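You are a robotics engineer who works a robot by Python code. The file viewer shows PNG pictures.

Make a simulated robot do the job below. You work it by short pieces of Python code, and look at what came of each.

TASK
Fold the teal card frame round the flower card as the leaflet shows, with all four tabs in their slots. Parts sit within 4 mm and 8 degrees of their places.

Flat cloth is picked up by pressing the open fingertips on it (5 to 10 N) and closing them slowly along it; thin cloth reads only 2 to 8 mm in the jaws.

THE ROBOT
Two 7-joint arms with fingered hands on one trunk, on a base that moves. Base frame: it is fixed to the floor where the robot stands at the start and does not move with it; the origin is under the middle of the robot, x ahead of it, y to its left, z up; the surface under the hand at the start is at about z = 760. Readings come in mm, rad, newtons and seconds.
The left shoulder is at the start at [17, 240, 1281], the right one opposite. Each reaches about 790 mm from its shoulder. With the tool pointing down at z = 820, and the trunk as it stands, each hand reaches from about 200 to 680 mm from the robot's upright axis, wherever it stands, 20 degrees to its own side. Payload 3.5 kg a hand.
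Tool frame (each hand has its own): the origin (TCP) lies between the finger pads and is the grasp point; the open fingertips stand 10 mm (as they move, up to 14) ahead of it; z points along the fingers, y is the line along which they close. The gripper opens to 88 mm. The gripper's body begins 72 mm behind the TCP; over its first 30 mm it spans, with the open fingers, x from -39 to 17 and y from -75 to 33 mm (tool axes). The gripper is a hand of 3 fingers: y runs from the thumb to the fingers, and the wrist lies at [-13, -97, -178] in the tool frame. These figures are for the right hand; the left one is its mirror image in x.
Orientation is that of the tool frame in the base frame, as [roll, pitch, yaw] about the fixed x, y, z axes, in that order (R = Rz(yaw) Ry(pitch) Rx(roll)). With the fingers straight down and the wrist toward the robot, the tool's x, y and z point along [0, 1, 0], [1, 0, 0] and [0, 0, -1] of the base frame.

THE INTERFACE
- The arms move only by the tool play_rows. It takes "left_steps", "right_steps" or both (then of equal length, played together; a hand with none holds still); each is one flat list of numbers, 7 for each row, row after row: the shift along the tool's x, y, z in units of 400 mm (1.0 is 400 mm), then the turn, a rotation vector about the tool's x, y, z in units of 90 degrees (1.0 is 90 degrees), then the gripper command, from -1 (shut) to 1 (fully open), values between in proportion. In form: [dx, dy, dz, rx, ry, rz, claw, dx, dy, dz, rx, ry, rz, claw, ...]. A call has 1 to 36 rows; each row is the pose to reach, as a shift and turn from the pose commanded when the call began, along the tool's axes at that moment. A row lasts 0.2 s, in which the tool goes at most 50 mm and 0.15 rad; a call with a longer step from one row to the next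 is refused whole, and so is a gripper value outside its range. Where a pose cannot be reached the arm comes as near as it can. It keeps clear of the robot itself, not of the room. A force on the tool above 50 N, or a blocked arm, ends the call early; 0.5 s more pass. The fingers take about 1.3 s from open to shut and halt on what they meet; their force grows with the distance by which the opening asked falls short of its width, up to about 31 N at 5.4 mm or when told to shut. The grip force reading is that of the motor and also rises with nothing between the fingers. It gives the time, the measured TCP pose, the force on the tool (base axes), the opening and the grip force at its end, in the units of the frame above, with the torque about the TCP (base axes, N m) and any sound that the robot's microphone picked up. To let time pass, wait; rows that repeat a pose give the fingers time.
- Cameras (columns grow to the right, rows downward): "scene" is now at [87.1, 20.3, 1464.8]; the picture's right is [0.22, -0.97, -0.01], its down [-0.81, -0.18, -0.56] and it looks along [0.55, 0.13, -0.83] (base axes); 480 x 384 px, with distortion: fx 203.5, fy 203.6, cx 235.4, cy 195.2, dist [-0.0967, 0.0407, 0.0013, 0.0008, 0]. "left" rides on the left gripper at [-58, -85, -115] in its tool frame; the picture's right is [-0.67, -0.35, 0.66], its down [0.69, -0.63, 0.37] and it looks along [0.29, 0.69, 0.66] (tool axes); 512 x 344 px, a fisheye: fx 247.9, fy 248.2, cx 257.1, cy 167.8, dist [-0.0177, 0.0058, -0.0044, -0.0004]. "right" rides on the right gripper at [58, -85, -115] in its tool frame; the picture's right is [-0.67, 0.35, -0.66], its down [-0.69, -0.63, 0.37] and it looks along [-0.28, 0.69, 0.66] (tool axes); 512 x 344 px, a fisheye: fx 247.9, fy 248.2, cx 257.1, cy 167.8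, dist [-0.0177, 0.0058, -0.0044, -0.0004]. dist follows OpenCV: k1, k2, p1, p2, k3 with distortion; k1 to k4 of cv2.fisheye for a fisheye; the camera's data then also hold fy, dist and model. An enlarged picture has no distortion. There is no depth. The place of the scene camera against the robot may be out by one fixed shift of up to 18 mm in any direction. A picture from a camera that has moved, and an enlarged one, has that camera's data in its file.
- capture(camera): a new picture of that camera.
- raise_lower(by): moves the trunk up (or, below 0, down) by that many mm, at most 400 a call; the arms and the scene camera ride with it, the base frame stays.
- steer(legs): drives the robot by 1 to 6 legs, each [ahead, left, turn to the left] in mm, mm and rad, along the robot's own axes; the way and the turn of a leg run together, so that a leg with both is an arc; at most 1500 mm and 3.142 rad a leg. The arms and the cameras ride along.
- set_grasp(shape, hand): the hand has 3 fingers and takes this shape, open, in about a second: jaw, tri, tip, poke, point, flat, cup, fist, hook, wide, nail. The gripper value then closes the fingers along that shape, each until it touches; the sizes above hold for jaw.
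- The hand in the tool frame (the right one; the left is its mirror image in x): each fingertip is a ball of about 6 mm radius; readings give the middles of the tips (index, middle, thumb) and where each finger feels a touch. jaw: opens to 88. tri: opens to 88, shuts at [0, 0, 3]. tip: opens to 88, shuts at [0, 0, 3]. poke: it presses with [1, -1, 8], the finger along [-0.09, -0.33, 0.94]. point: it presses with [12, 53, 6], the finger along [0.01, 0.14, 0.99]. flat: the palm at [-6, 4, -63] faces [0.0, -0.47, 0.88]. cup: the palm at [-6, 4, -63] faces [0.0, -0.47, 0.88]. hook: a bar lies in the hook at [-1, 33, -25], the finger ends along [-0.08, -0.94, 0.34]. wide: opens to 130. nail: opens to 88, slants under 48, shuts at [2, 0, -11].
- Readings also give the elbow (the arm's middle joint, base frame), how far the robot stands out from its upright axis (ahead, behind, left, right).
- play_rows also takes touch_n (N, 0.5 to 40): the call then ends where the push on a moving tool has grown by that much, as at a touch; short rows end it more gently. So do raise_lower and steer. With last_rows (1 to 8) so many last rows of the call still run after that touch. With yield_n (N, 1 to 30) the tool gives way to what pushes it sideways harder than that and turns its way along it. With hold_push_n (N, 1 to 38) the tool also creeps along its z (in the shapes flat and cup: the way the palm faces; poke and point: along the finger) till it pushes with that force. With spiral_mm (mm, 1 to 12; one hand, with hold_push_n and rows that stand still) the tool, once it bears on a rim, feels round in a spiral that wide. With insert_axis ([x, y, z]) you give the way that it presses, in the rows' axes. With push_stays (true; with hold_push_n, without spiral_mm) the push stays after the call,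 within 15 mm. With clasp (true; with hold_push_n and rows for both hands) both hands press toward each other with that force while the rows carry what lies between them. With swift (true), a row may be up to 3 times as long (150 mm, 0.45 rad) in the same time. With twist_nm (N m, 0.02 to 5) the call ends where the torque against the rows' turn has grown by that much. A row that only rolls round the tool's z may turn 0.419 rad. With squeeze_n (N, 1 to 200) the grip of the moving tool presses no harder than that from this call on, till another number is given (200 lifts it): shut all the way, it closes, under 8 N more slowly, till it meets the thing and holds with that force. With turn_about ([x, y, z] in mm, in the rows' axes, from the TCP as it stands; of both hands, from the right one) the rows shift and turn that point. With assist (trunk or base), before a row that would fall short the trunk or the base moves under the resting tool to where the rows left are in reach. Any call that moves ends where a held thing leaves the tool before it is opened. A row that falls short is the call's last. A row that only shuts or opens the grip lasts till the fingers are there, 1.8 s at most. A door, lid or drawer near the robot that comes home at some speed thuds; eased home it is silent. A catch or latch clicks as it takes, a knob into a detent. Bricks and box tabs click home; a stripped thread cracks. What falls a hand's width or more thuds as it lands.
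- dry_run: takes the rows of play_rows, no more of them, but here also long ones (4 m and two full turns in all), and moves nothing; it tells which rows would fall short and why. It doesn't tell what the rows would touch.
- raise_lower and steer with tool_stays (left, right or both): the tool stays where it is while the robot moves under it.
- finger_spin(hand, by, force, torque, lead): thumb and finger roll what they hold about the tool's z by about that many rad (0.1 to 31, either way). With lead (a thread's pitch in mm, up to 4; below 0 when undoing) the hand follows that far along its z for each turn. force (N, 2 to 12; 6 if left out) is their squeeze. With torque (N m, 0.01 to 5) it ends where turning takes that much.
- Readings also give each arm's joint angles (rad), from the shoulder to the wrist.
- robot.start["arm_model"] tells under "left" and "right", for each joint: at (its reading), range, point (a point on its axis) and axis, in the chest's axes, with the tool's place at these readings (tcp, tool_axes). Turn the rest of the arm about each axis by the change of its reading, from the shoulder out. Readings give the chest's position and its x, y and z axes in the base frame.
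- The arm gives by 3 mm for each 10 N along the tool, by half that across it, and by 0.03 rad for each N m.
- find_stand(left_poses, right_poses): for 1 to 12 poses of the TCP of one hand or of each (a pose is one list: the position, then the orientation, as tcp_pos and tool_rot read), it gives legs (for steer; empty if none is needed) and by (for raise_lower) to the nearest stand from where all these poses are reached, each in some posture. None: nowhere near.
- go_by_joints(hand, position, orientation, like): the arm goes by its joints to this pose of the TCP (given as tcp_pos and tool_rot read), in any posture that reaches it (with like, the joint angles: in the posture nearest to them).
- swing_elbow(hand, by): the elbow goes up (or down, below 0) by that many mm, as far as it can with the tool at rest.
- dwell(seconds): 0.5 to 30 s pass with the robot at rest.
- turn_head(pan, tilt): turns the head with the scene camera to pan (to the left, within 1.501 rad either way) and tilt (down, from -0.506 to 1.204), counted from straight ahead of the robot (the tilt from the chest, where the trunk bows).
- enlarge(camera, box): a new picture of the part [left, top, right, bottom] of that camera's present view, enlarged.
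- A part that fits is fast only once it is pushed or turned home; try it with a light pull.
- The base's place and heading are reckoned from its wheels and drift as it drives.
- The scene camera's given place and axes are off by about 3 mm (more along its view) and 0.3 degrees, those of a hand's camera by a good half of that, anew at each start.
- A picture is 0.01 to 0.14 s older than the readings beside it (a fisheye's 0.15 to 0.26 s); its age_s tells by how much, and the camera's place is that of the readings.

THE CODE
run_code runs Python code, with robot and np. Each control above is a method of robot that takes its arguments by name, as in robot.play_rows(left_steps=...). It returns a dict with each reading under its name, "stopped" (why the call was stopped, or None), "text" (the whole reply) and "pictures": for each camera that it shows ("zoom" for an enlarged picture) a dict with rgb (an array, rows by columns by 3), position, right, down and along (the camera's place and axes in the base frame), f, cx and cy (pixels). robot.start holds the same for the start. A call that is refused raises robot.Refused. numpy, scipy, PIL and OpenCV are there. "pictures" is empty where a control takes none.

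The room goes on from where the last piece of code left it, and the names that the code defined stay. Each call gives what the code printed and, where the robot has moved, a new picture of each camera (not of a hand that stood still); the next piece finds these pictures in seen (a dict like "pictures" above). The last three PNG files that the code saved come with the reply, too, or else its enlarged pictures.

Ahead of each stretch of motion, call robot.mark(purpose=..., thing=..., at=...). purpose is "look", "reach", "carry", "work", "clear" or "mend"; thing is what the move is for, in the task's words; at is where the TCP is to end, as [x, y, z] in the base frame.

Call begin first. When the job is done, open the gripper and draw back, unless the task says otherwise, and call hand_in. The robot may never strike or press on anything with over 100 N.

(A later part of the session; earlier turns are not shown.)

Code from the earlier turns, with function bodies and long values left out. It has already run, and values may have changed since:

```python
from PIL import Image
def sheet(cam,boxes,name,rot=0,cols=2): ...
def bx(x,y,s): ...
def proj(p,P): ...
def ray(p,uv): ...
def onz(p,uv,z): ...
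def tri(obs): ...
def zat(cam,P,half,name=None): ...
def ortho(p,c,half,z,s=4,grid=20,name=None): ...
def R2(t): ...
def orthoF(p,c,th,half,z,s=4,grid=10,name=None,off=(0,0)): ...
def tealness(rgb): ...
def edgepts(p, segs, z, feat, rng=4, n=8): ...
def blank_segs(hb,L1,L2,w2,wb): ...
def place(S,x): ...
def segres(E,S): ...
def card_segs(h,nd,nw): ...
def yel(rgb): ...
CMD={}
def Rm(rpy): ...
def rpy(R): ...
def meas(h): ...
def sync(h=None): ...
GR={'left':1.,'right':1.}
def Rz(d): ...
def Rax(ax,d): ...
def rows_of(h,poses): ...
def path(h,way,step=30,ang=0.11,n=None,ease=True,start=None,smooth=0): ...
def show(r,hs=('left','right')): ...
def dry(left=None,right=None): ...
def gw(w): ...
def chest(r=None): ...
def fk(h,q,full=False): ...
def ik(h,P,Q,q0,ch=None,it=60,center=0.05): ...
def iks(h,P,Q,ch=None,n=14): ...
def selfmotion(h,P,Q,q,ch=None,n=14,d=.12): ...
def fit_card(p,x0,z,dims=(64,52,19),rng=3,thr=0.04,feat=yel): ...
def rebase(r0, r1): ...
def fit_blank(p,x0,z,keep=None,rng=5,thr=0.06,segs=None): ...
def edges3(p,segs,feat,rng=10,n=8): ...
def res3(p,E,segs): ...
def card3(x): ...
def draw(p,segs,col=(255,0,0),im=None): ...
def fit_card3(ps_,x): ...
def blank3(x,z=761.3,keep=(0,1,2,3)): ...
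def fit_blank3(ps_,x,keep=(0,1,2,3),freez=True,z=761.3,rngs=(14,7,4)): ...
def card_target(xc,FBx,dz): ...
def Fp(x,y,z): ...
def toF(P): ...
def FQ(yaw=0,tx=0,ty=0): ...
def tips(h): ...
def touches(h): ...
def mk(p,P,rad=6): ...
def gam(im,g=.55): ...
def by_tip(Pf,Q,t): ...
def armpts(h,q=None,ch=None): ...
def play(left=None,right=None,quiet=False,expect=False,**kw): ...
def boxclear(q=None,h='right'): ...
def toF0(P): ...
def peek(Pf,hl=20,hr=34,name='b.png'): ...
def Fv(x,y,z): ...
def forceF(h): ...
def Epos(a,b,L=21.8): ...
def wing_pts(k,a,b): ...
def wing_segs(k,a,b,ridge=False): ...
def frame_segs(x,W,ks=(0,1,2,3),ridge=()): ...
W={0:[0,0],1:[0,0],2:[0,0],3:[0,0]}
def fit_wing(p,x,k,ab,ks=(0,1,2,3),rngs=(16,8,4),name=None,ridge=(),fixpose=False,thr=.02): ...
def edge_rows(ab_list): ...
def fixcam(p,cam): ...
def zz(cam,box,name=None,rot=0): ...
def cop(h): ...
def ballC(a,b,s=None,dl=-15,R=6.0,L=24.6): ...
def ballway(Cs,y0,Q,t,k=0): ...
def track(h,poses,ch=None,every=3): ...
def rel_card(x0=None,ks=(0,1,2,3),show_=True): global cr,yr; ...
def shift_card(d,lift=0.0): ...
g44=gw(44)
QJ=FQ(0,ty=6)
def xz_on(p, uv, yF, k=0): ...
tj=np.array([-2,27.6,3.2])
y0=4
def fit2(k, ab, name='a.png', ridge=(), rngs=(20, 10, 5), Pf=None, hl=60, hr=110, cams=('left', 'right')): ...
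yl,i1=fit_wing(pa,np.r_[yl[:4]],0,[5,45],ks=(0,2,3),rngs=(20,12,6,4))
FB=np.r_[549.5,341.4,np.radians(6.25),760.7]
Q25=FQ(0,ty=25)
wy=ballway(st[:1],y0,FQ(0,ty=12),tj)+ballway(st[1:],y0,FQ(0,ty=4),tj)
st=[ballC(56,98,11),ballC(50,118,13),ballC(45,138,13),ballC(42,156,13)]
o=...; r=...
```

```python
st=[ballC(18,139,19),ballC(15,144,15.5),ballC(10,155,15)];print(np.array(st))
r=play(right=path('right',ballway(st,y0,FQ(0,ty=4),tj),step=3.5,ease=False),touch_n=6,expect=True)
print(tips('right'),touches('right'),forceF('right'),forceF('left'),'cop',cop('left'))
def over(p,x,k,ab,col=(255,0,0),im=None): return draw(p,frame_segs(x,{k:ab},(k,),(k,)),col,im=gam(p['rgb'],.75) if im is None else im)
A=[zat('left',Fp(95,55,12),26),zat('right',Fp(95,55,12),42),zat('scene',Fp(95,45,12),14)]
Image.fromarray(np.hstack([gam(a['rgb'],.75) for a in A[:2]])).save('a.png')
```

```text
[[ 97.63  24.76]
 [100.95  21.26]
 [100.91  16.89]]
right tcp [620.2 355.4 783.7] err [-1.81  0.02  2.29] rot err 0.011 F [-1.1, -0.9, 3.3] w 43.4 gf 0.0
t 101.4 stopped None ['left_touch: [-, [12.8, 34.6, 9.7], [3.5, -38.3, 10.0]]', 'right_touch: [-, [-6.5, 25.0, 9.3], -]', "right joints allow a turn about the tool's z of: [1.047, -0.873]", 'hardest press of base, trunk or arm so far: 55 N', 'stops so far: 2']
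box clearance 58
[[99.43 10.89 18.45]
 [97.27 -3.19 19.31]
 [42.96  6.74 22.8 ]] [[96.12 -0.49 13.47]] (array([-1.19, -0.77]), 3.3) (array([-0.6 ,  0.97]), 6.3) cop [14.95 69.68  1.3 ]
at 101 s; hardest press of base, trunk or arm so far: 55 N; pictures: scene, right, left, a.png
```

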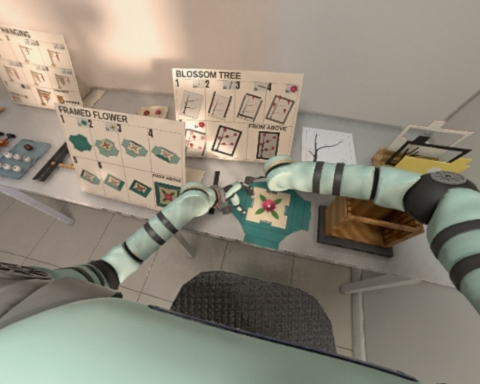

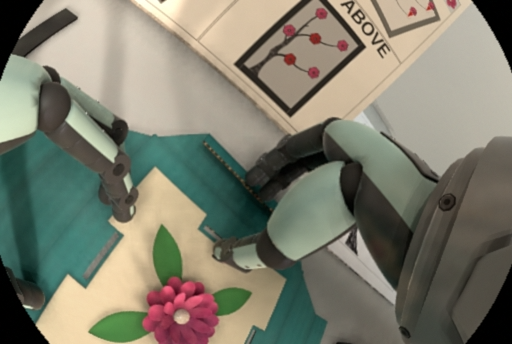

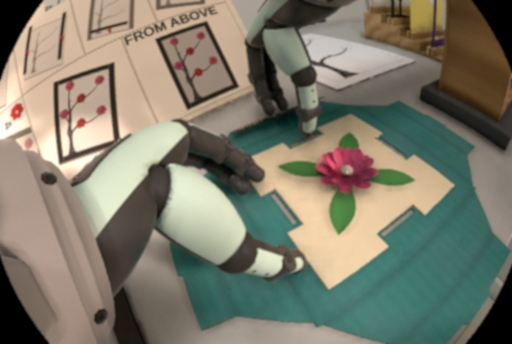

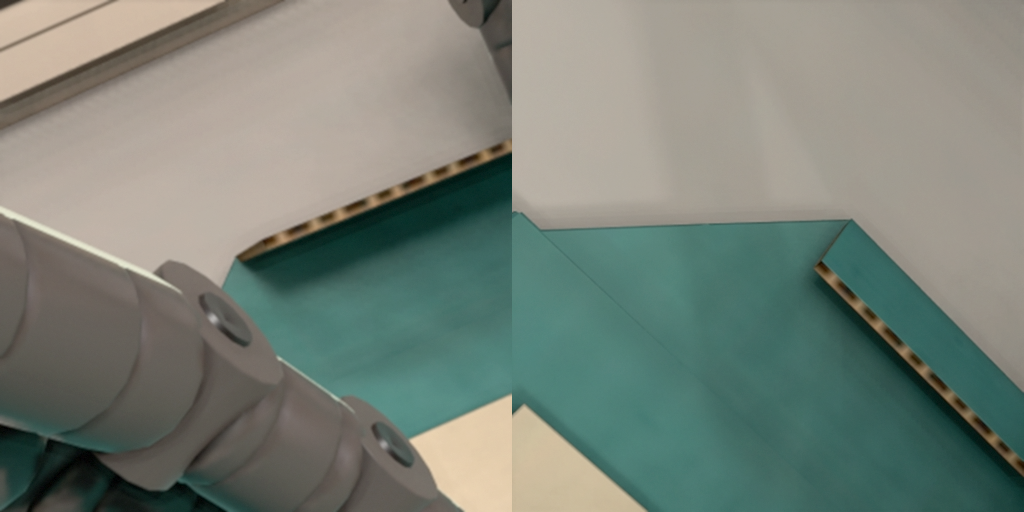

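```python
wy=ballway([(108,25)],y0,FQ(0,ty=8),tj)+ballway([(124,27),(130,18)],y0,FQ(0,ty=28),tj)
r=play(right=path('right',wy,step=9,smooth=.5))
print(tips('right'),touches('right'))
A=[zat('left',Fp(95,45,12),30),zat('right',Fp(95,50,12),42),zat('scene',Fp(95,25,12),16)]
Image.fromarray(np.hstack([gam(a['rgb'],.75) for a in A[:2]])).save('a.png');Image.fromarray(gam(A[2]['rgb'],.75)).save('b.png')
pa=zz('left',[190,60,500,344])
yl,i1=fit_wing(pa,np.r_[yl[:4]],0,[12,130],ks=(2,3),rngs=(20,12,6,4))
pb=zat('right',Fp(70,30,10),135)
yr,i2=fit_wing(pb,np.r_[FB[:3],760.7],0,[12,130],ks=(0,1,3),rngs=(16,8,4),ridge=(0,))
Image.fromarray(np.hstack([i1,i2])).save('c.png')
```

```text
right tcp [654.4 358.9 793.8] err [-0.94 -0.13  0.62] rot err 0.004 F [-0.6, 0.2, -0.4] w 44.0 gf 0.0
t 103.3 stopped None ['left_touch: [-, [12.1, 35.2, 10.4], [4.7, -37.7, 8.8]]', "right joints allow a turn about the tool's z of: [0.524, -1.047]", 'hardest press of base, trunk or arm so far: 55 N', 'stops so far: 2']
box clearance 86
[[128.91  10.84  17.69]
 [129.86  -2.86  18.04]
 [ 79.29   6.33  44.96]] []
fit [550.65 342.09] deg 6.36 z 762.5 H1 12.0 H2 130.0 med 0.06 n 112
fit [550.1  341.22] deg 6.15 z 760.7 H1 7.7 H2 106.3 med 0.10 n 143
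at 103 s; hardest press of base, trunk or arm so far: 55 N; pictures: scene, right, a.png, b.png, c.png
```

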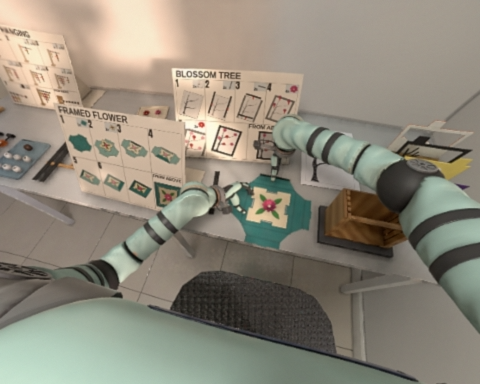

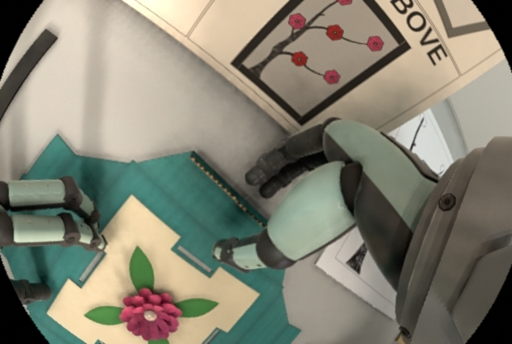

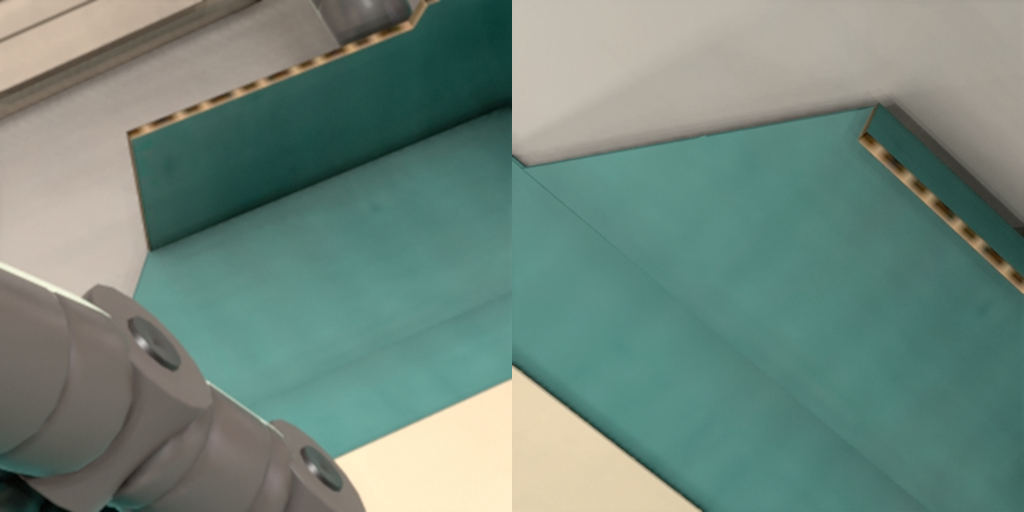

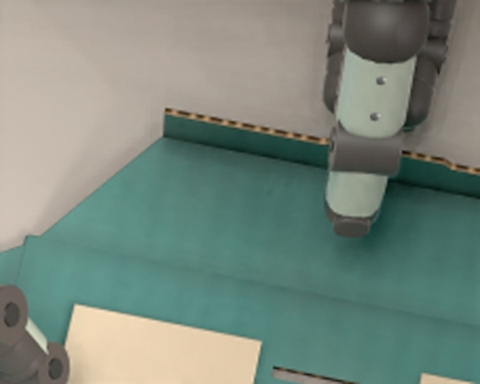

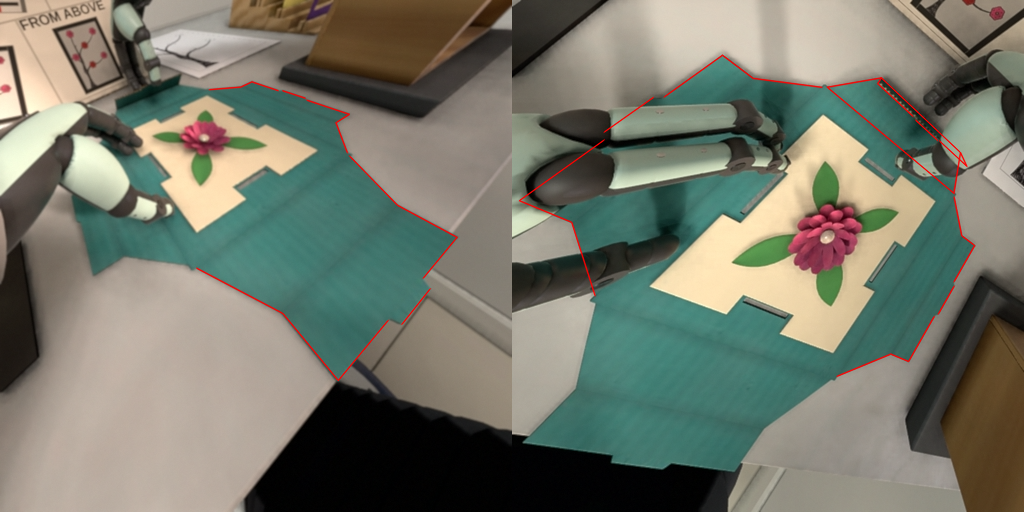

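```python
FB=np.r_[550.2,341.4,np.radians(6.2),760.7];POSE={'left':yl[:4].copy(),'right':yr[:4].copy()}
y0=0;Q3=FQ(0,ty=3)
robot.mark(purpose='work',thing='far wing of the teal card frame',at=[float(v) for v in Fp(58,0,20)])
r=play(right=path('right',ballway([(126,12)],y0,Q3,tj),step=9),quiet=True)
r=play(right=path('right',ballway([(125,6.5)],y0,Q3,tj),n=4,ease=False),touch_n=1.5,expect=True)
print(tips('right'),touches('right'))
p,Q=CMD['right']
r=play(right=path('right',[(p+Fv(-10,0,.4),Q)],n=7,ease=False),touch_n=3,expect=True)
print(tips('right'),touches('right'),forceF('right'),forceF('left'),'cop',cop('left'),r['right_fingertips'])
A=peek((105,20,10),40,70)
```

```text
right tcp [646.5 353.5 772.6] err [-0.52 -0.43  2.06] rot err 0.006 F [0.6, 0.3, 0.9] w 44.0 gf 0.1
t 106.0 stopped None ['left_touch: [-, [12.5, 33.6, 10.3], [4.4, -36.8, 8.8]]', 'right_touch: [-, [-6.0, 28.2, 9.2], -]', "right joints allow a turn about the tool's z of: [1.222, -0.873]", 'hardest press of base, trunk or arm so far: 55 N', 'stops so far: 2']
box clearance 55
[[124.72   6.52   7.8 ]
 [125.46  -7.18   8.59]
 [ 68.22   1.93  11.24]] [[124.78  -4.39   2.71]]
right tcp [636.7 351.2 773.1] err [-0.38 -1.65  2.16] rot err 0.003 F [3.3, -0.7, 1.2] w 45.2 gf 0.0
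t 107.9 stopped None ['left_touch: [-, [12.3, 31.7, 10.1], [4.1, -39.7, 9.0]]', 'right_touch: [[4.6, 23.5, 2.6], [-8.4, 24.1, 2.7], -]', "right joints allow a turn about the tool's z of: [1.222, -0.873]", 'hardest press of base, trunk or arm so far: 55 N', 'stops so far: 2']
box clearance 53
[[115.41   4.8   10.09]
 [115.66  -8.3    9.08]
 [ 58.22   0.7   11.83]] [[110.39   5.     9.93]
 [110.99  -8.     9.82]] (array([ 3.21, -1.05]), 1.2) (array([ 0.29, -0.13]), 6.9) cop [10.21 78.25  1.3 ] [[4.4, 28.5, 2.2], [-8.7, 28.8, 3.2], [0.3, -28.7, 3.3]]
at 108 s; hardest press of base, trunk or arm so far: 55 N; pictures: scene, right, b.png
```

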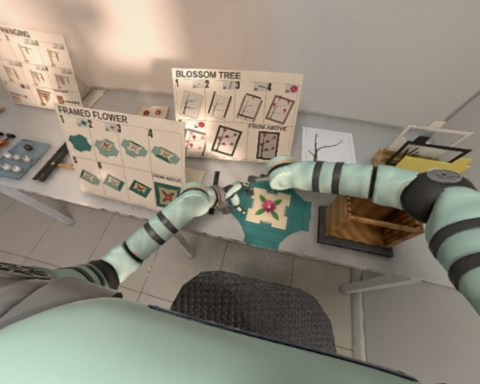

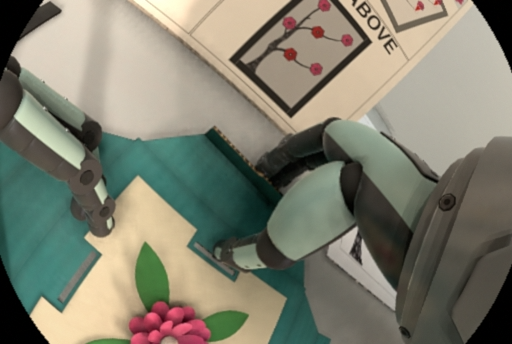

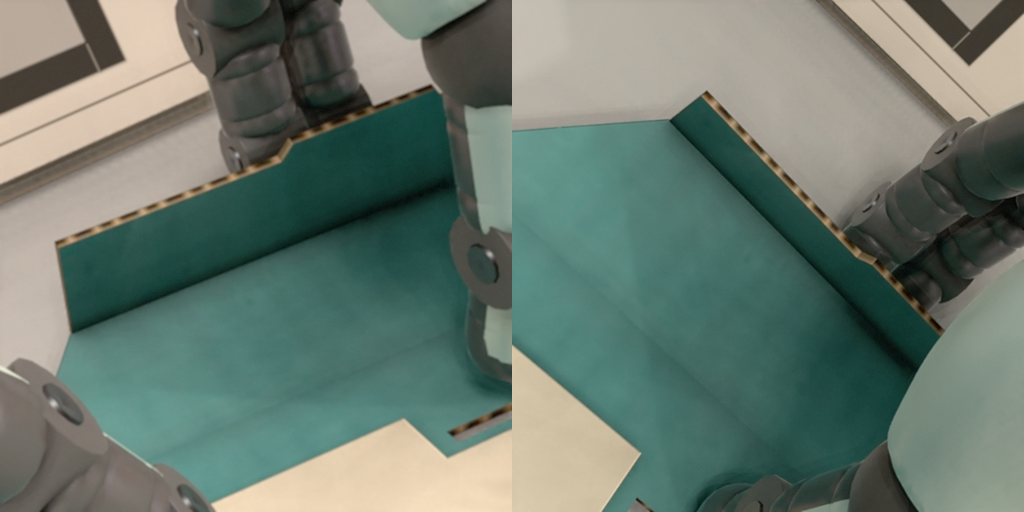

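```python
def scene_off():
    pass
pa=zz('left',[190,60,500,344])
yl,i1=fit_wing(pa,np.r_[yl[:4]],0,[10,108],ks=(2,3),rngs=(20,12,6,4))
pb=zat('right',Fp(70,30,10),135)
yr,i2=fit_wing(pb,np.r_[FB[:3],760.7],0,[10,108],ks=(0,1,3),rngs=(16,8,4))
POSE={'left':yl[:4].copy(),'right':yr[:4].copy()}
o=fit2(0,[10,108],Pf=(100,25,10),hl=45,hr=80)
```

```text
fit [547.23 341.78] deg 5.43 z 762.7 H1 10.0 H2 108.0 med 0.11 n 112
fit [546.81 339.61] deg 5.17 z 760.9 H1 9.0 H2 106.3 med 0.06 n 57
left H1 10.5 H2 104.8 med 0.06 n 29
right H1 9.6 H2 105.3 med 0.10 n 30
at 108 s; hardest press of base, trunk or arm so far: 55 N; pictures: a.png
```

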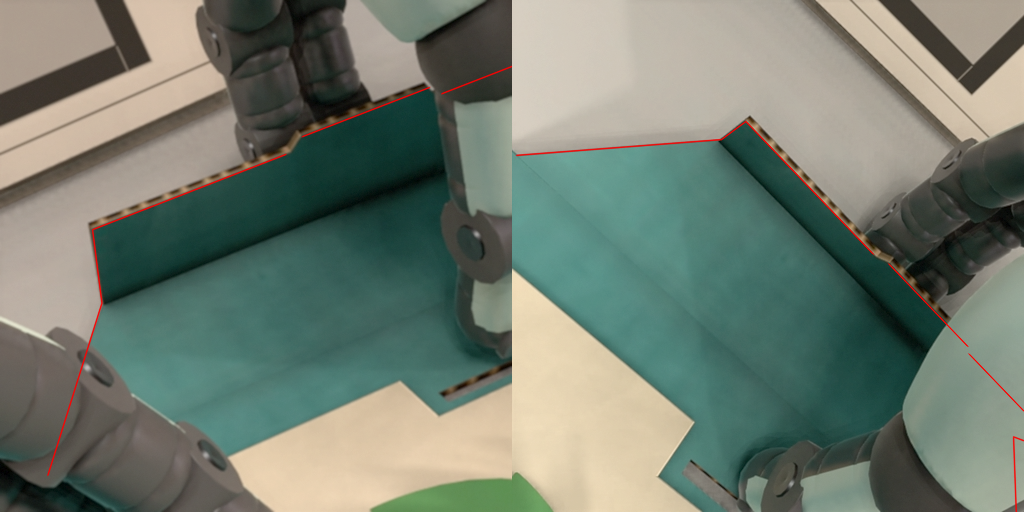

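```python
FB=np.r_[547.0,340.3,np.radians(5.25),760.7]
def Kp(a): return np.array([80+34.2*np.cos(np.radians(a)),.65+34.2*np.sin(np.radians(a))])
def ud(d): return np.array([np.cos(np.radians(d)),np.sin(np.radians(d))])
p,Q=CMD['right'];C0=toF(p+Q@tj);print(C0,tips('right'))
off0=C0[[0,2]]-(Kp(10)+6.5*ud(25));print('command offset',off0)
seq=[(16,22,7),(23,17,12),(30,12,17),(38,6,22),(46,0,27)]
wy=[]
for a,dl,t in seq:
    c=Kp(a)+6.5*ud(dl)+off0-0.6*ud(a)
    wy+=ballway([c],0,FQ(0,ty=t),tj)
r=play(right=path('right',wy,step=3,ease=False),touch_n=5,expect=True)
print(tips('right'),touches('right'),forceF('right'),forceF('left'),'cop',cop('left'))
pa=zz('left',[190,60,500,344])
yl,i1=fit_wing(pa,np.r_[yl[:4]],0,[10,108],ks=(2,3),rngs=(20,12,6,4));POSE['left']=yl[:4].copy()
o=fit2(0,[44,106],Pf=(95,25,15),hl=45,hr=80)
```

```text
[118.27   2.71   6.9 ] [[118.6    7.51  10.09]
 [119.07  -5.58   9.08]
 [ 61.49   2.47  11.83]]
command offset [-1.3  -2.44]
right tcp [632.2 350.3 799.8] err [0.34 0.19 2.63] rot err 0.005 F [2.3, -0.1, 0.7] w 44.7 gf 0.2
t 110.4 stopped None ['left_touch: [-, [12.7, 34.9, 10.2], -]', 'right_touch: [[7.2, 27.0, 9.2], [-8.9, 27.8, 9.2], -]', "right joints allow a turn about the tool's z of: [0.873, -1.396]", 'hardest press of base, trunk or arm so far: 55 N', 'stops so far: 2']
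box clearance 87
[[108.7    6.57  24.79]
 [110.3   -7.14  23.18]
 [ 58.65   2.56  50.39]] [[105.74   9.27  20.01]
 [106.4   -6.83  19.67]] (array([ 2.28, -0.31]), 0.7) (array([-1.41,  1.03]), 5.3) cop [26.72 70.4   1.3 ]
fit [544.26 342.99] deg 2.73 z 761.6 H1 10.0 H2 108.0 med 0.11 n 112
left H1 35.7 H2 103.1 med 0.08 n 28
right H1 53.7 H2 71.8 med 0.39 n 23
at 110 s; hardest press of base, trunk or arm so far: 55 N; pictures: scene, right, a.png
```

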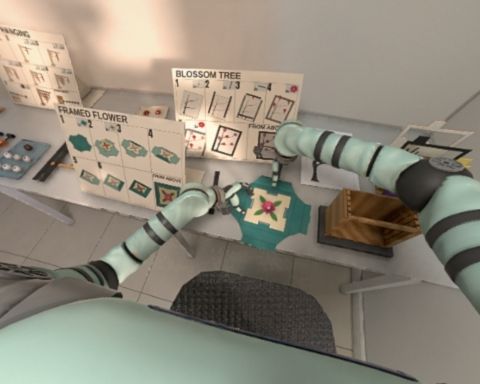

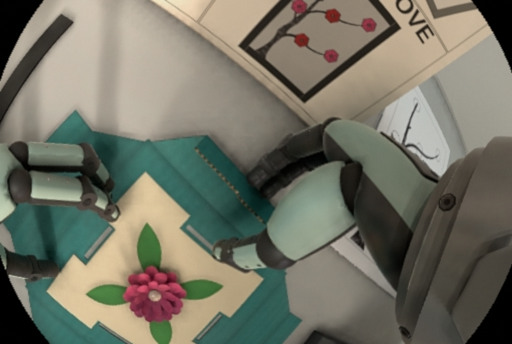

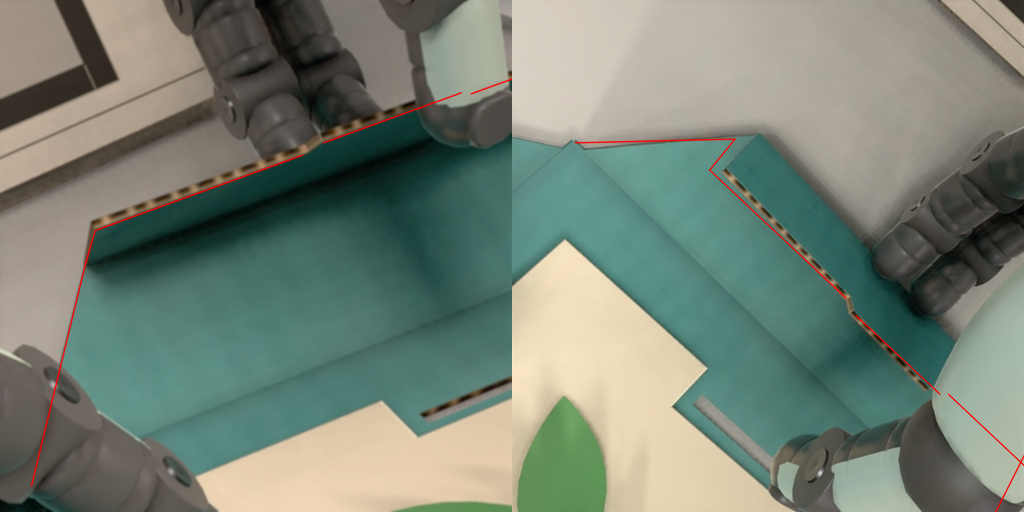

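```python
p,Q=CMD['left'];Rr=Rax(Fv(0,1,0),-0.7);piv=Fp(27,71,1.3)
r=play(left=[(piv+Rr@(p-piv),Rr@Q,GR['left'])]*4,hold_push_n=12,push_stays=True,insert_axis=[float(v) for v in Q.T@[0,0,-1]],quiet=True)
print(touches('left'),'cop',cop('left'),forceF('left'))
def locate(k,ab,ksl=(2,3),ksr=(1,3),name='c.png',Pr=(60,30,10),hr=140,boxl=[190,60,500,344]):
    global yl,yr
    pa=zz('left',boxl);W[k]=list(ab)
    dl=yl[:3].copy()
    yl,i1=fit_wing(pa,np.r_[yl[:4]],k,ab,ks=ksl,rngs=(24,12,6,4))
    pb=zat('right',Fp(*Pr),hr)
    yr,i2=fit_wing(pb,np.r_[yl[:3]+[-.6,-1.2,-.003],760.7],k,ab,ks=ksr,rngs=(12,8,4))
    POSE['left']=yl[:4].copy();POSE['right']=yr[:4].copy()
    Image.fromarray(np.hstack([i1,i2])).save(name)
locate(0,[33,104],ksr=(0,1,3))
FB=np.r_[(yr[:2]+yl[:2]+[-.6,-1.2])/2,(yr[2]+yl[2])/2,760.7]
Q27=FQ(0,ty=27)
print(tips('right'))
r=play(right=path('right',ballway([(119,19),(120,12),(120,8.5)],0,Q27,tj),step=5,ease=False),touch_n=2.5,expect=True)
print(tips('right'),touches('right'),forceF('right'),forceF('left'),'cop',cop('left'))
o=fit2(0,[20,105],Pf=(100,25,15),hl=45,hr=80)
```

```text
[[ 29.4   73.43   1.78]
 [-45.03  73.87   1.65]] cop [-2.85 77.24  1.3 ] (array([-1.25,  1.72]), 11.0)
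fit [543.49 343.91] deg 2.46 z 762.7 H1 33.0 H2 104.0 med 0.08 n 112
fit [542.94 341.35] deg 2.21 z 761.7 H1 9.5 H2 124.8 med 0.03 n 126
[[112.08  10.46  24.7 ]
 [113.95  -3.87  25.11]
 [ 62.55   3.67  50.56]]
right tcp [638.1 347.9 783. ] err [-1.51 -0.07 -0.28] rot err 0.007 F [-0.1, 0.7, -0.4] w 44.4 gf 0.0
t 113.0 stopped None ['left_touch: [-, [12.9, 35.5, 9.8], [4.1, -39.0, 10.0]]', "right joints allow a turn about the tool's z of: [0.698, -1.222]", 'hardest press of base, trunk or arm so far: 55 N', 'stops so far: 2']
box clearance 76
[[119.43   6.87   8.45]
 [118.16  -7.03   8.52]
 [ 68.23   2.42  33.56]] [] (array([-0.07,  0.7 ]), -0.4) (array([-1.76,  0.97]), 11.5) cop [ 3.09 72.77  1.3 ]
left H1 3.5 H2 104.0 med 0.17 n 22
right H1 27.6 H2 89.7 med 0.16 n 23
at 113 s; hardest press of base, trunk or arm so far: 55 N; pictures: scene, right, c.png, a.png
```

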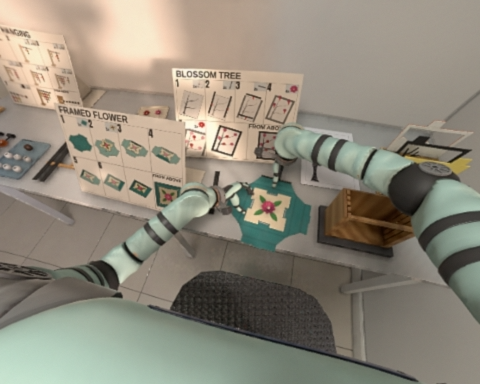

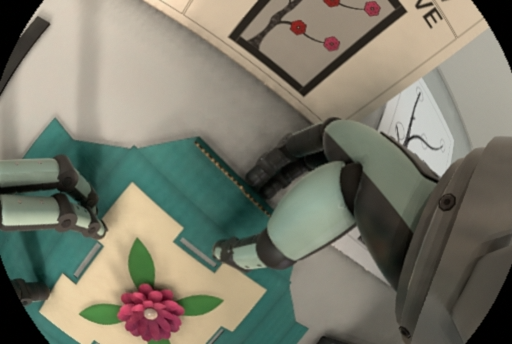

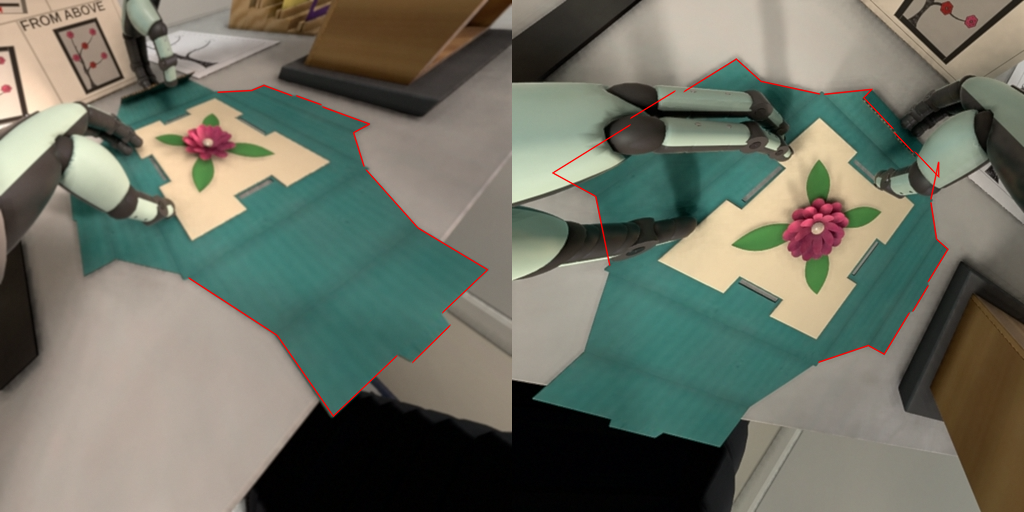

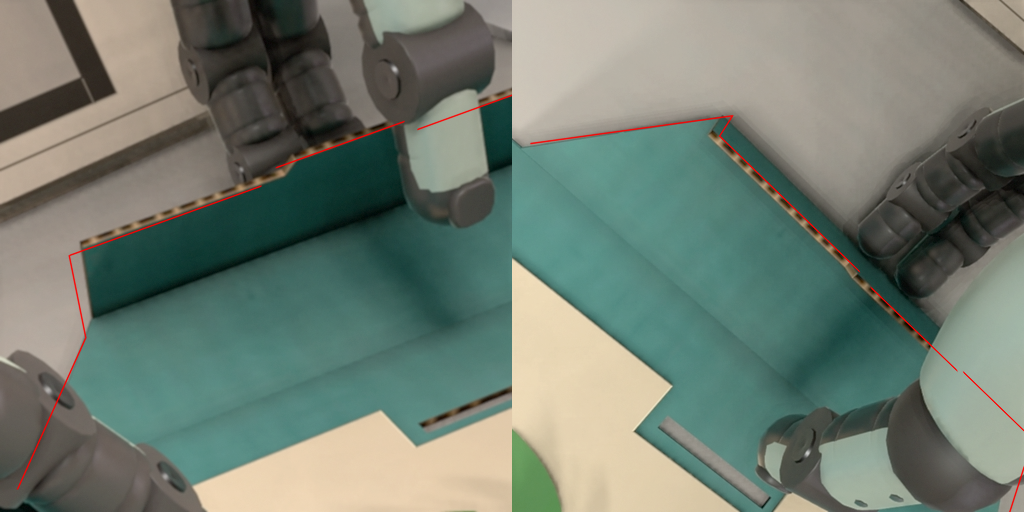

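```python
locate(0,[10,105],ksr=(0,1,3))
FB=np.r_[(yr[:2]+yl[:2]+[-.6,-1.2])/2,(yr[2]+yl[2])/2,760.7]
Qm15=FQ(0,ty=-15);t0=np.array([-1,0,3.])
Pp=Kp(10)+14*ud(113);print(Pp)
wy=[(by_tip((124,0,20),FQ(0,ty=8),tj),FQ(0,ty=8)),(by_tip((Pp[0]+1,0,Pp[1]+1),Qm15,t0),Qm15,gw(28))]
Rp=path('right',wy,step=10,ang=.09,smooth=.5);track('right',Rp)
robot.mark(purpose='mend',thing='far wing of the teal card frame (pinch its inner panel)',at=[float(v) for v in wy[-1][0]])
r=play(right=Rp)
print(tips('right'),touches('right'))
A=peek((105,15,15),45,80)
```

```text
fit [542.16 342.29] deg 2.35 z 761.5 H1 10.0 H2 105.0 med 0.16 n 112
fit [540.66 342.63] deg 2.19 z 760.7 H1 3.4 H2 107.5 med 0.03 n 124
[108.21  19.48]
right 0 [98.43  2.18 24.36] err 0.0 m 0.72 box 74 elbow [ -55.43 -241.99  325.79] [ 1.32  0.32 -1.45  1.07  1.52 -1.36  1.6 ]
right 3 [97.37  2.03 26.5 ] err 0.0 m 0.79 box 71 elbow [ -52.36 -260.02  331.09] [ 1.33  0.39 -1.55  1.3   1.23 -1.33  1.91]
right 6 [103.01   1.48  25.12] err 0.0 m 0.79 box 56 elbow [ -55.55 -264.37  322.09] [ 1.3   0.39 -1.63  1.43  0.9  -1.42  2.21]
right 9 [108.43   1.    23.37] err 0.0 m 0.62 box 39 elbow [ -61.7  -262.17  307.27] [ 1.26  0.37 -1.68  1.45  0.69 -1.52  2.39]
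right tcp [650.2 348.1 783.2] err [0.78 0.95 0.43] rot err 0.005 F [-0.3, -0.3, 0.4] w 28.8 gf 0.0
t 115.5 stopped None ['left_touch: [-, [12.6, 33.9, 9.5], [3.9, -36.5, 9.4]]', "right joints allow a turn about the tool's z of: [1.222, -2.793]", 'hardest press of base, trunk or arm so far: 55 N', 'stops so far: 2']
box clearance 40
[[129.65   6.6   26.55]
 [129.19  -7.    26.27]
 [ 90.94   2.06  16.45]] []
at 116 s; hardest press of base, trunk or arm so far: 55 N; pictures: scene, right, c.png, b.png
```

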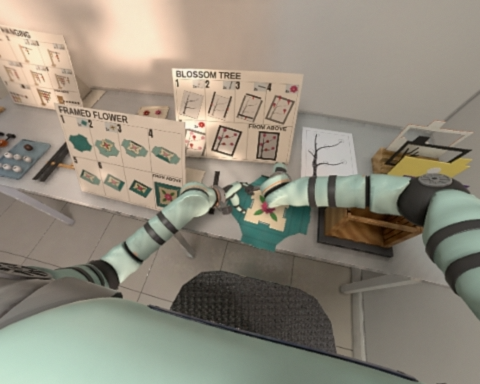

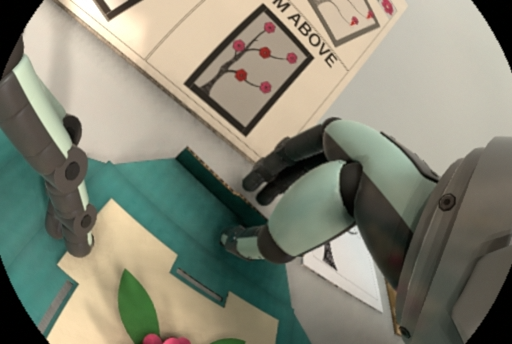

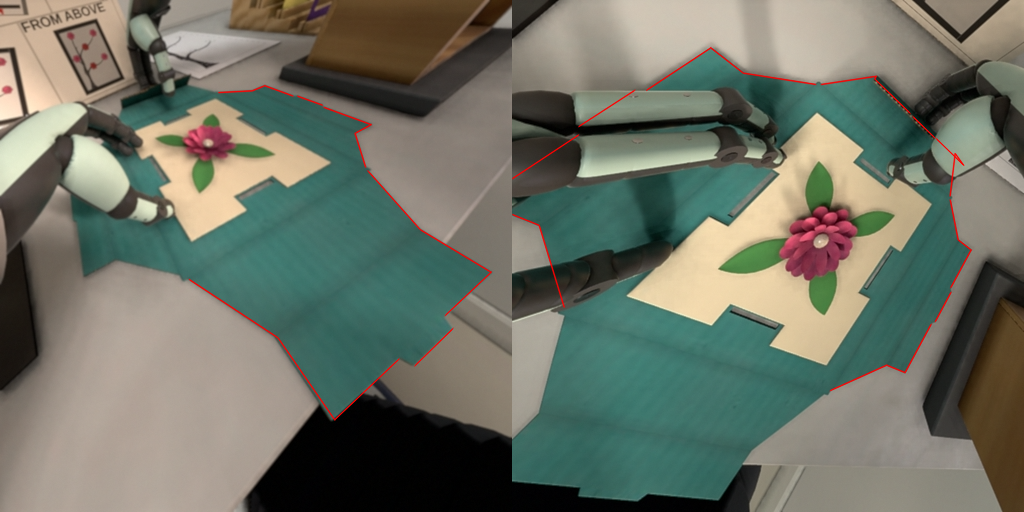

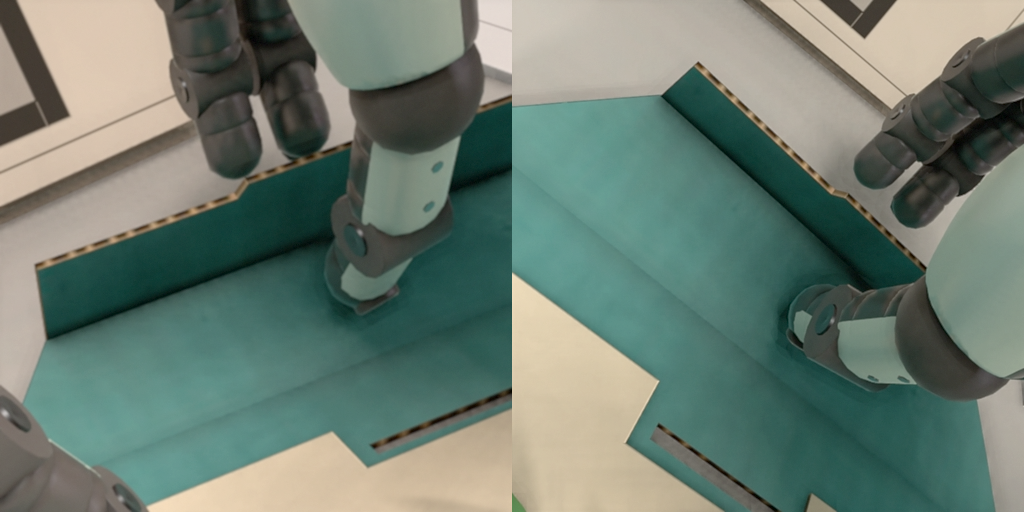

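```python
p,Q=CMD['right'];p=p+Fv(-1.2,0,-2.5)
r=play(right=[(p,Q,GR['right']),(p,Q,-1)],squeeze_n=6)
print(tips('right'),touches('right'),forceF('right'))
robot.mark(purpose='work',thing='far wing of the teal card frame',at=[float(v) for v in p+Fv(-15,0,23)])
wy=[(p+Fv(*(lambda d:(d[0],0,d[1]))(Kp(a)-Kp(8))),Q,-1) for a in (16,24,32,40,48,56)]
r=play(right=wy,touch_n=6,expect=True)
print(tips('right'),touches('right'),forceF('right'),forceF('left'),'cop',cop('left'))
A=peek((95,15,25),50,90)
```

```text
right tcp [646.9 345.3 781.5] err [-1.32 -1.8   1.23] rot err 0.008 F [1.1, 0.5, 1.2] w 1.5 gf 6.1
t 117.6 stopped None ['left_touch: [-, [13.6, 33.0, 9.3], [5.7, -37.1, 8.6]]', 'right_touch: [[5.0, 2.7, 4.5], -, [-0.5, -1.5, 0.7]]', "right joints allow a turn about the tool's z of: [1.222, -2.793]", 'hardest press of base, trunk or arm so far: 55 N', 'stops so far: 2']
box clearance 38
[[112.05   4.66  20.29]
 [114.   -10.05  20.93]
 [ 99.86  -0.71  18.2 ]] [[109.63   4.27  18.5 ]
 [104.58  -1.24  21.03]] (array([1.12, 0.46]), 1.2)
right tcp [633.1 345.6 803.9] err [-0.39 -0.92  0.03] rot err 0.003 F [1.6, 0.0, -0.2] w 1.5 gf 5.7
t 119.3 stopped None ['left_touch: [-, [13.4, 33.1, 10.6], [4.9, -36.8, 9.1]]', 'right_touch: [[5.2, 1.1, 5.2], -, [0.5, -1.3, -0.1]]', "right joints allow a turn about the tool's z of: [1.222, -3.316]", 'hardest press of base, trunk or arm so far: 55 N', 'stops so far: 2']
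box clearance 52
[[98.33  4.99 42.05]
 [99.51 -8.91 44.15]
 [86.08  0.1  40.6 ]] [[94.5   5.29 39.76]
 [90.79  0.6  44.26]] (array([ 1.6 , -0.06]), -0.2) (array([ 0.76, -0.93]), 11.1) cop [-2.25 72.32  1.3 ]
at 119 s; hardest press of base, trunk or arm so far: 55 N; pictures: scene, right, b.png
```

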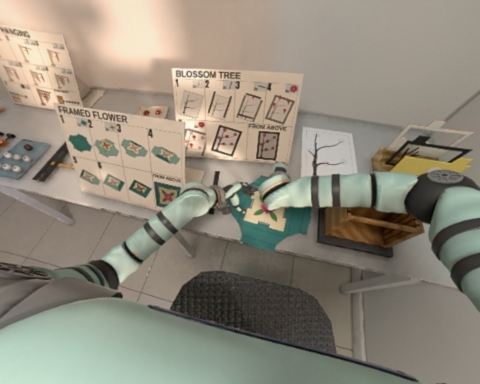

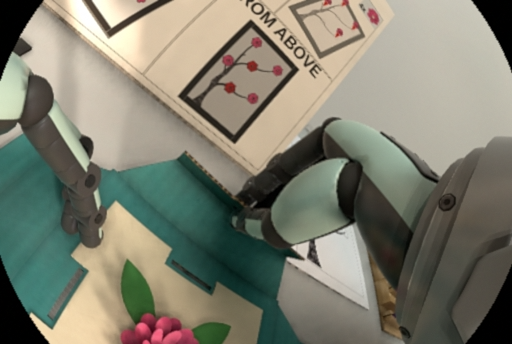

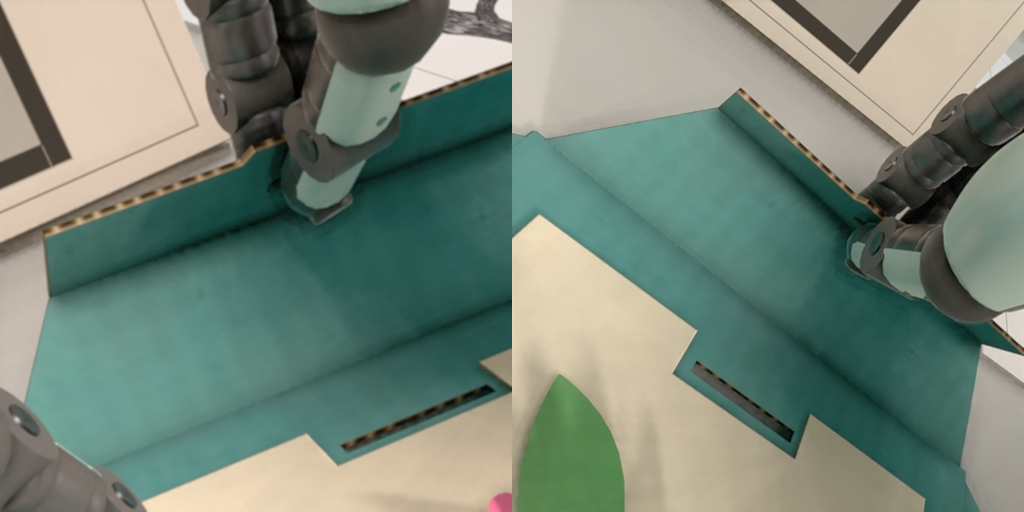

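```python
locate(0,[52,66],ksr=(0,1,3))
o=fit2(0,[52,66],Pf=(95,25,20),hl=50,hr=90,name='b.png')
```

```text
fit [543.76 343.1 ] deg 1.45 z 766.5 H1 52.0 H2 66.0 med 0.13 n 112
fit [539.72 339.84] deg 2.71 z 764.0 H1 49.7 H2 79.0 med 0.14 n 102
left H1 51.8 H2 78.2 med 0.24 n 20
right H1 53.0 H2 74.6 med 0.07 n 35
at 119 s; hardest press of base, trunk or arm so far: 55 N; pictures: c.png, b.png
```

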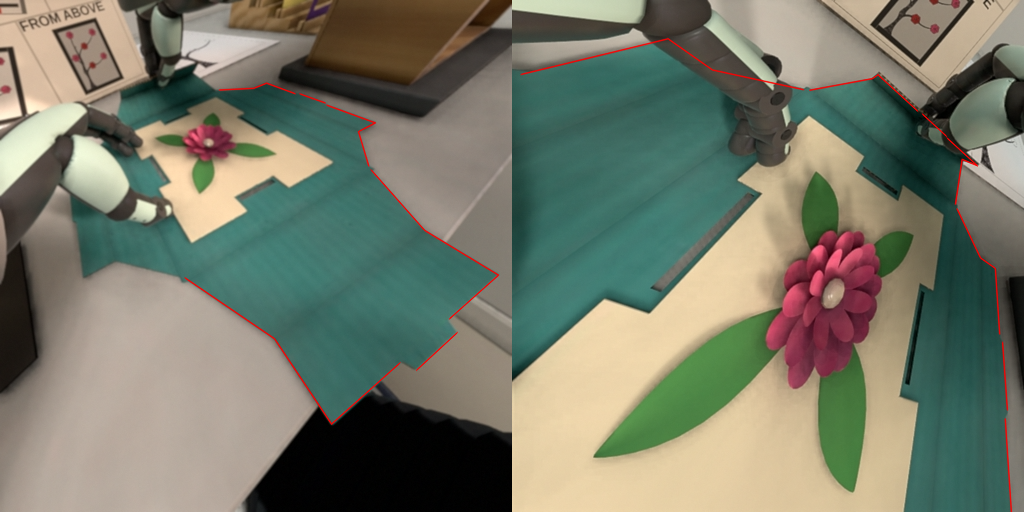

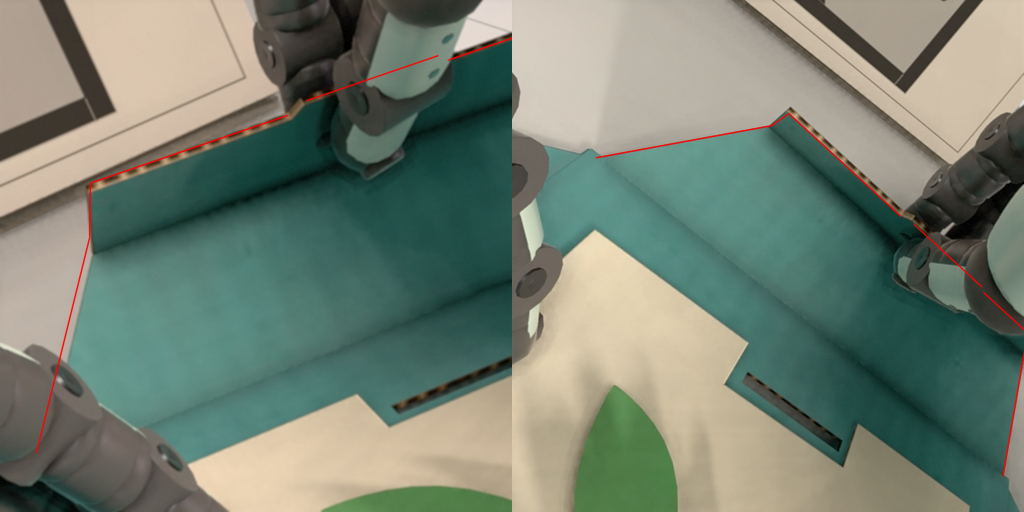

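```python
p,Q=CMD['right']
r=play(right=[(p+Fv(1,0,-1),Q,g44)],quiet=True)
wy=ballway([(127,38)],0,FQ(0,ty=5),tj)+ballway([(125,20),(121,10)],0,Q27,tj)
r=play(right=path('right',wy,step=9,ang=.1,smooth=.5))
print(tips('right'),touches('right'))
locate(0,[28,85],ksr=(0,1,3))
o=fit2(0,[28,85],Pf=(100,25,20),hl=50,hr=90,name='b.png')
```

```text
right tcp [639.  347.1 786.2] err [ 0.19 -0.6   1.42] rot err 0.006 F [-0.2, -0.1, -0.9] w 41.1 gf 0.0
t 122.6 stopped None ['left_touch: [-, [13.0, 33.8, 10.4], [3.9, -37.7, 9.2]]', "right joints allow a turn about the tool's z of: [0.698, -1.396]", 'hardest press of base, trunk or arm so far: 55 N', 'stops so far: 2']
box clearance 78
[[121.81   6.07  11.97]
 [122.05  -8.13  11.24]
 [ 71.28   0.77  36.41]] []
fit [543.22 342.4 ] deg 2.03 z 762.6 H1 28.0 H2 85.0 med 0.10 n 112
fit [541.73 341.07] deg 1.86 z 761.1 H1 34.2 H2 68.2 med 0.06 n 127
left H1 31.3 H2 95.5 med 0.11 n 30
right H1 35.2 H2 84.1 med 0.20 n 36
at 123 s; hardest press of base, trunk or arm so far: 55 N; pictures: scene, right, c.png, b.png
```

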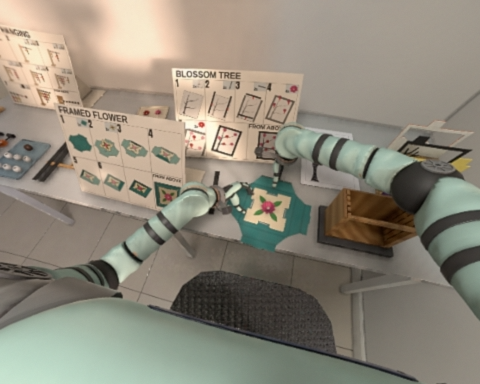

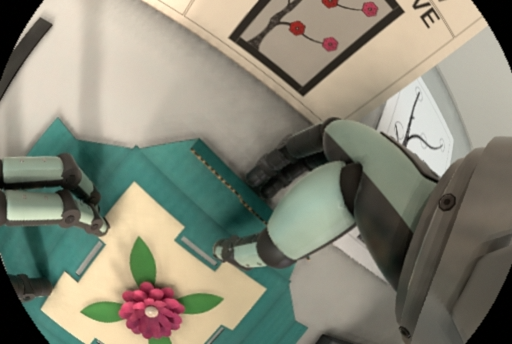

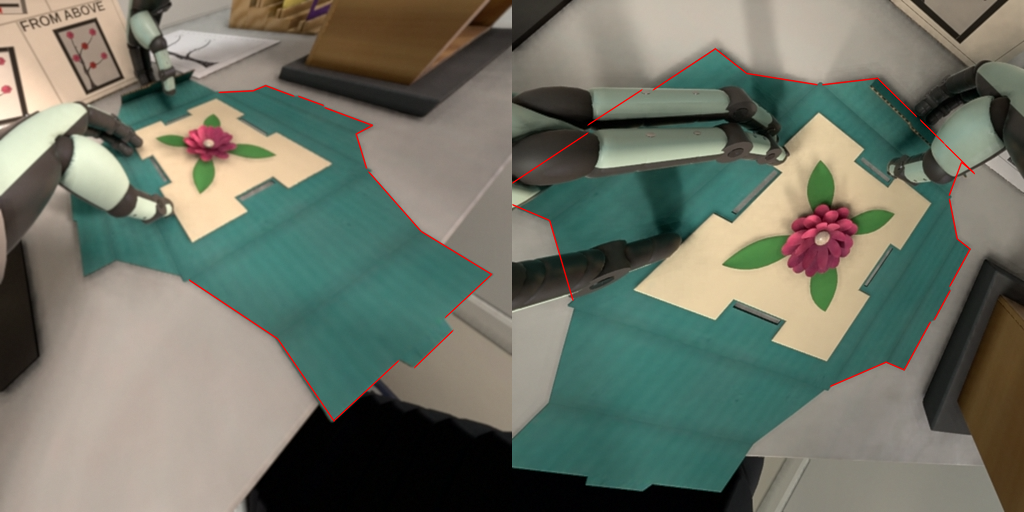

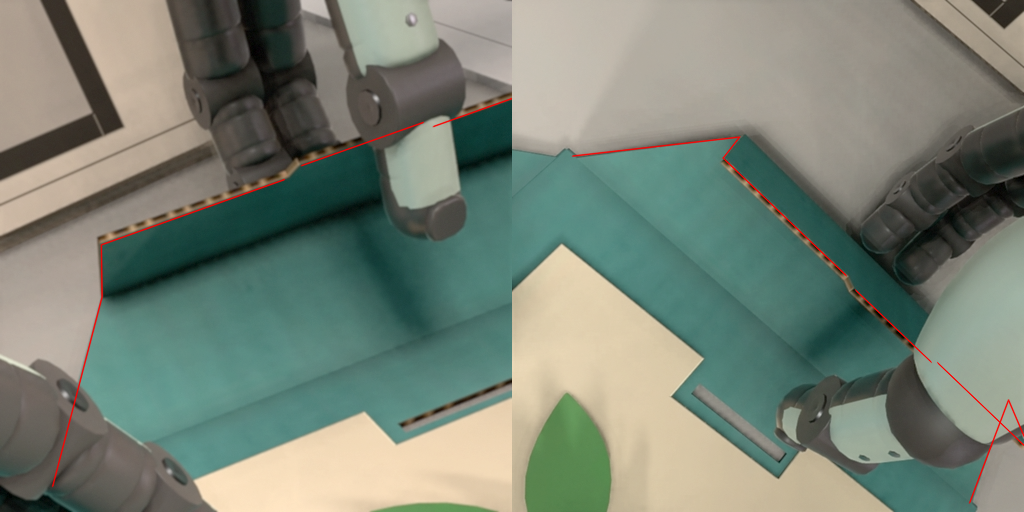

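```python
FB=np.r_[(yr[:2]+yl[:2]+[-.6,-1.2])/2,(yr[2]+yl[2])/2,760.7]
tj=np.array([-2,27.,3.2])
def outerC(a,d): return np.array([80,.65])+(34.2-d)*ud(a)+6.65*ud(a-90)
robot.mark(purpose='work',thing='far wing of the teal card frame',at=[float(v) for v in Fp(58,0,20)])
wy=ballway([(113,9.3)],0,Q27,tj)
for a,d,t in [(32,5,27),(45,6,27),(60,6,25),(75,6,23),(88,6,22),(100,6,21)]: wy+=ballway([outerC(a,d)],0,FQ(0,ty=t),tj)
r=play(right=path('right',wy,step=4.5,ease=False),touch_n=6,expect=True)
print(tips('right'),touches('right'),forceF('right'),forceF('left'),'cop',cop('left'))
locate(0,[100,93],ksr=(1,3))
o=fit2(0,[100,93],Pf=(70,20,25),hl=55,hr=100,name='b.png')
```

```text
right tcp [598.7 344.6 803.7] err [-0.97 -0.49  2.06] rot err 0.010 F [1.6, 0.0, -1.0] w 43.9 gf 0.1
t 125.2 stopped None ['left_touch: [-, [12.8, 34.8, 9.6], [5.2, -38.1, 8.4]]', 'right_touch: [[4.9, 23.1, 6.2], [-9.1, 23.3, 6.5], -]', "right joints allow a turn about the tool's z of: [1.222, -1.92]", 'hardest press of base, trunk or arm so far: 55 N', 'stops so far: 2']
box clearance 88
[[81.68  6.48 30.79]
 [81.69 -7.32 30.63]
 [28.24  0.54 51.8 ]] [[76.1   6.4  30.42]
 [76.13 -7.6  30.04]] (array([ 1.6 , -0.05]), -1.0) (array([ 1.18, -0.54]), 12.2) cop [-19.19  72.34   1.3 ]
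fit [542.34 342.16] deg 1.78 z 762.7 H1 100.0 H2 93.0 med 0.12 n 112
fit [540.88 340.84] deg 1.49 z 762.9 H1 100.0 H2 93.0 med 0.06 n 53
left H1 94.4 H2 96.7 med 0.09 n 32
right H1 99.9 H2 70.9 med 0.57 n 37
at 125 s; hardest press of base, trunk or arm so far: 55 N; pictures: scene, right, c.png, b.png
```

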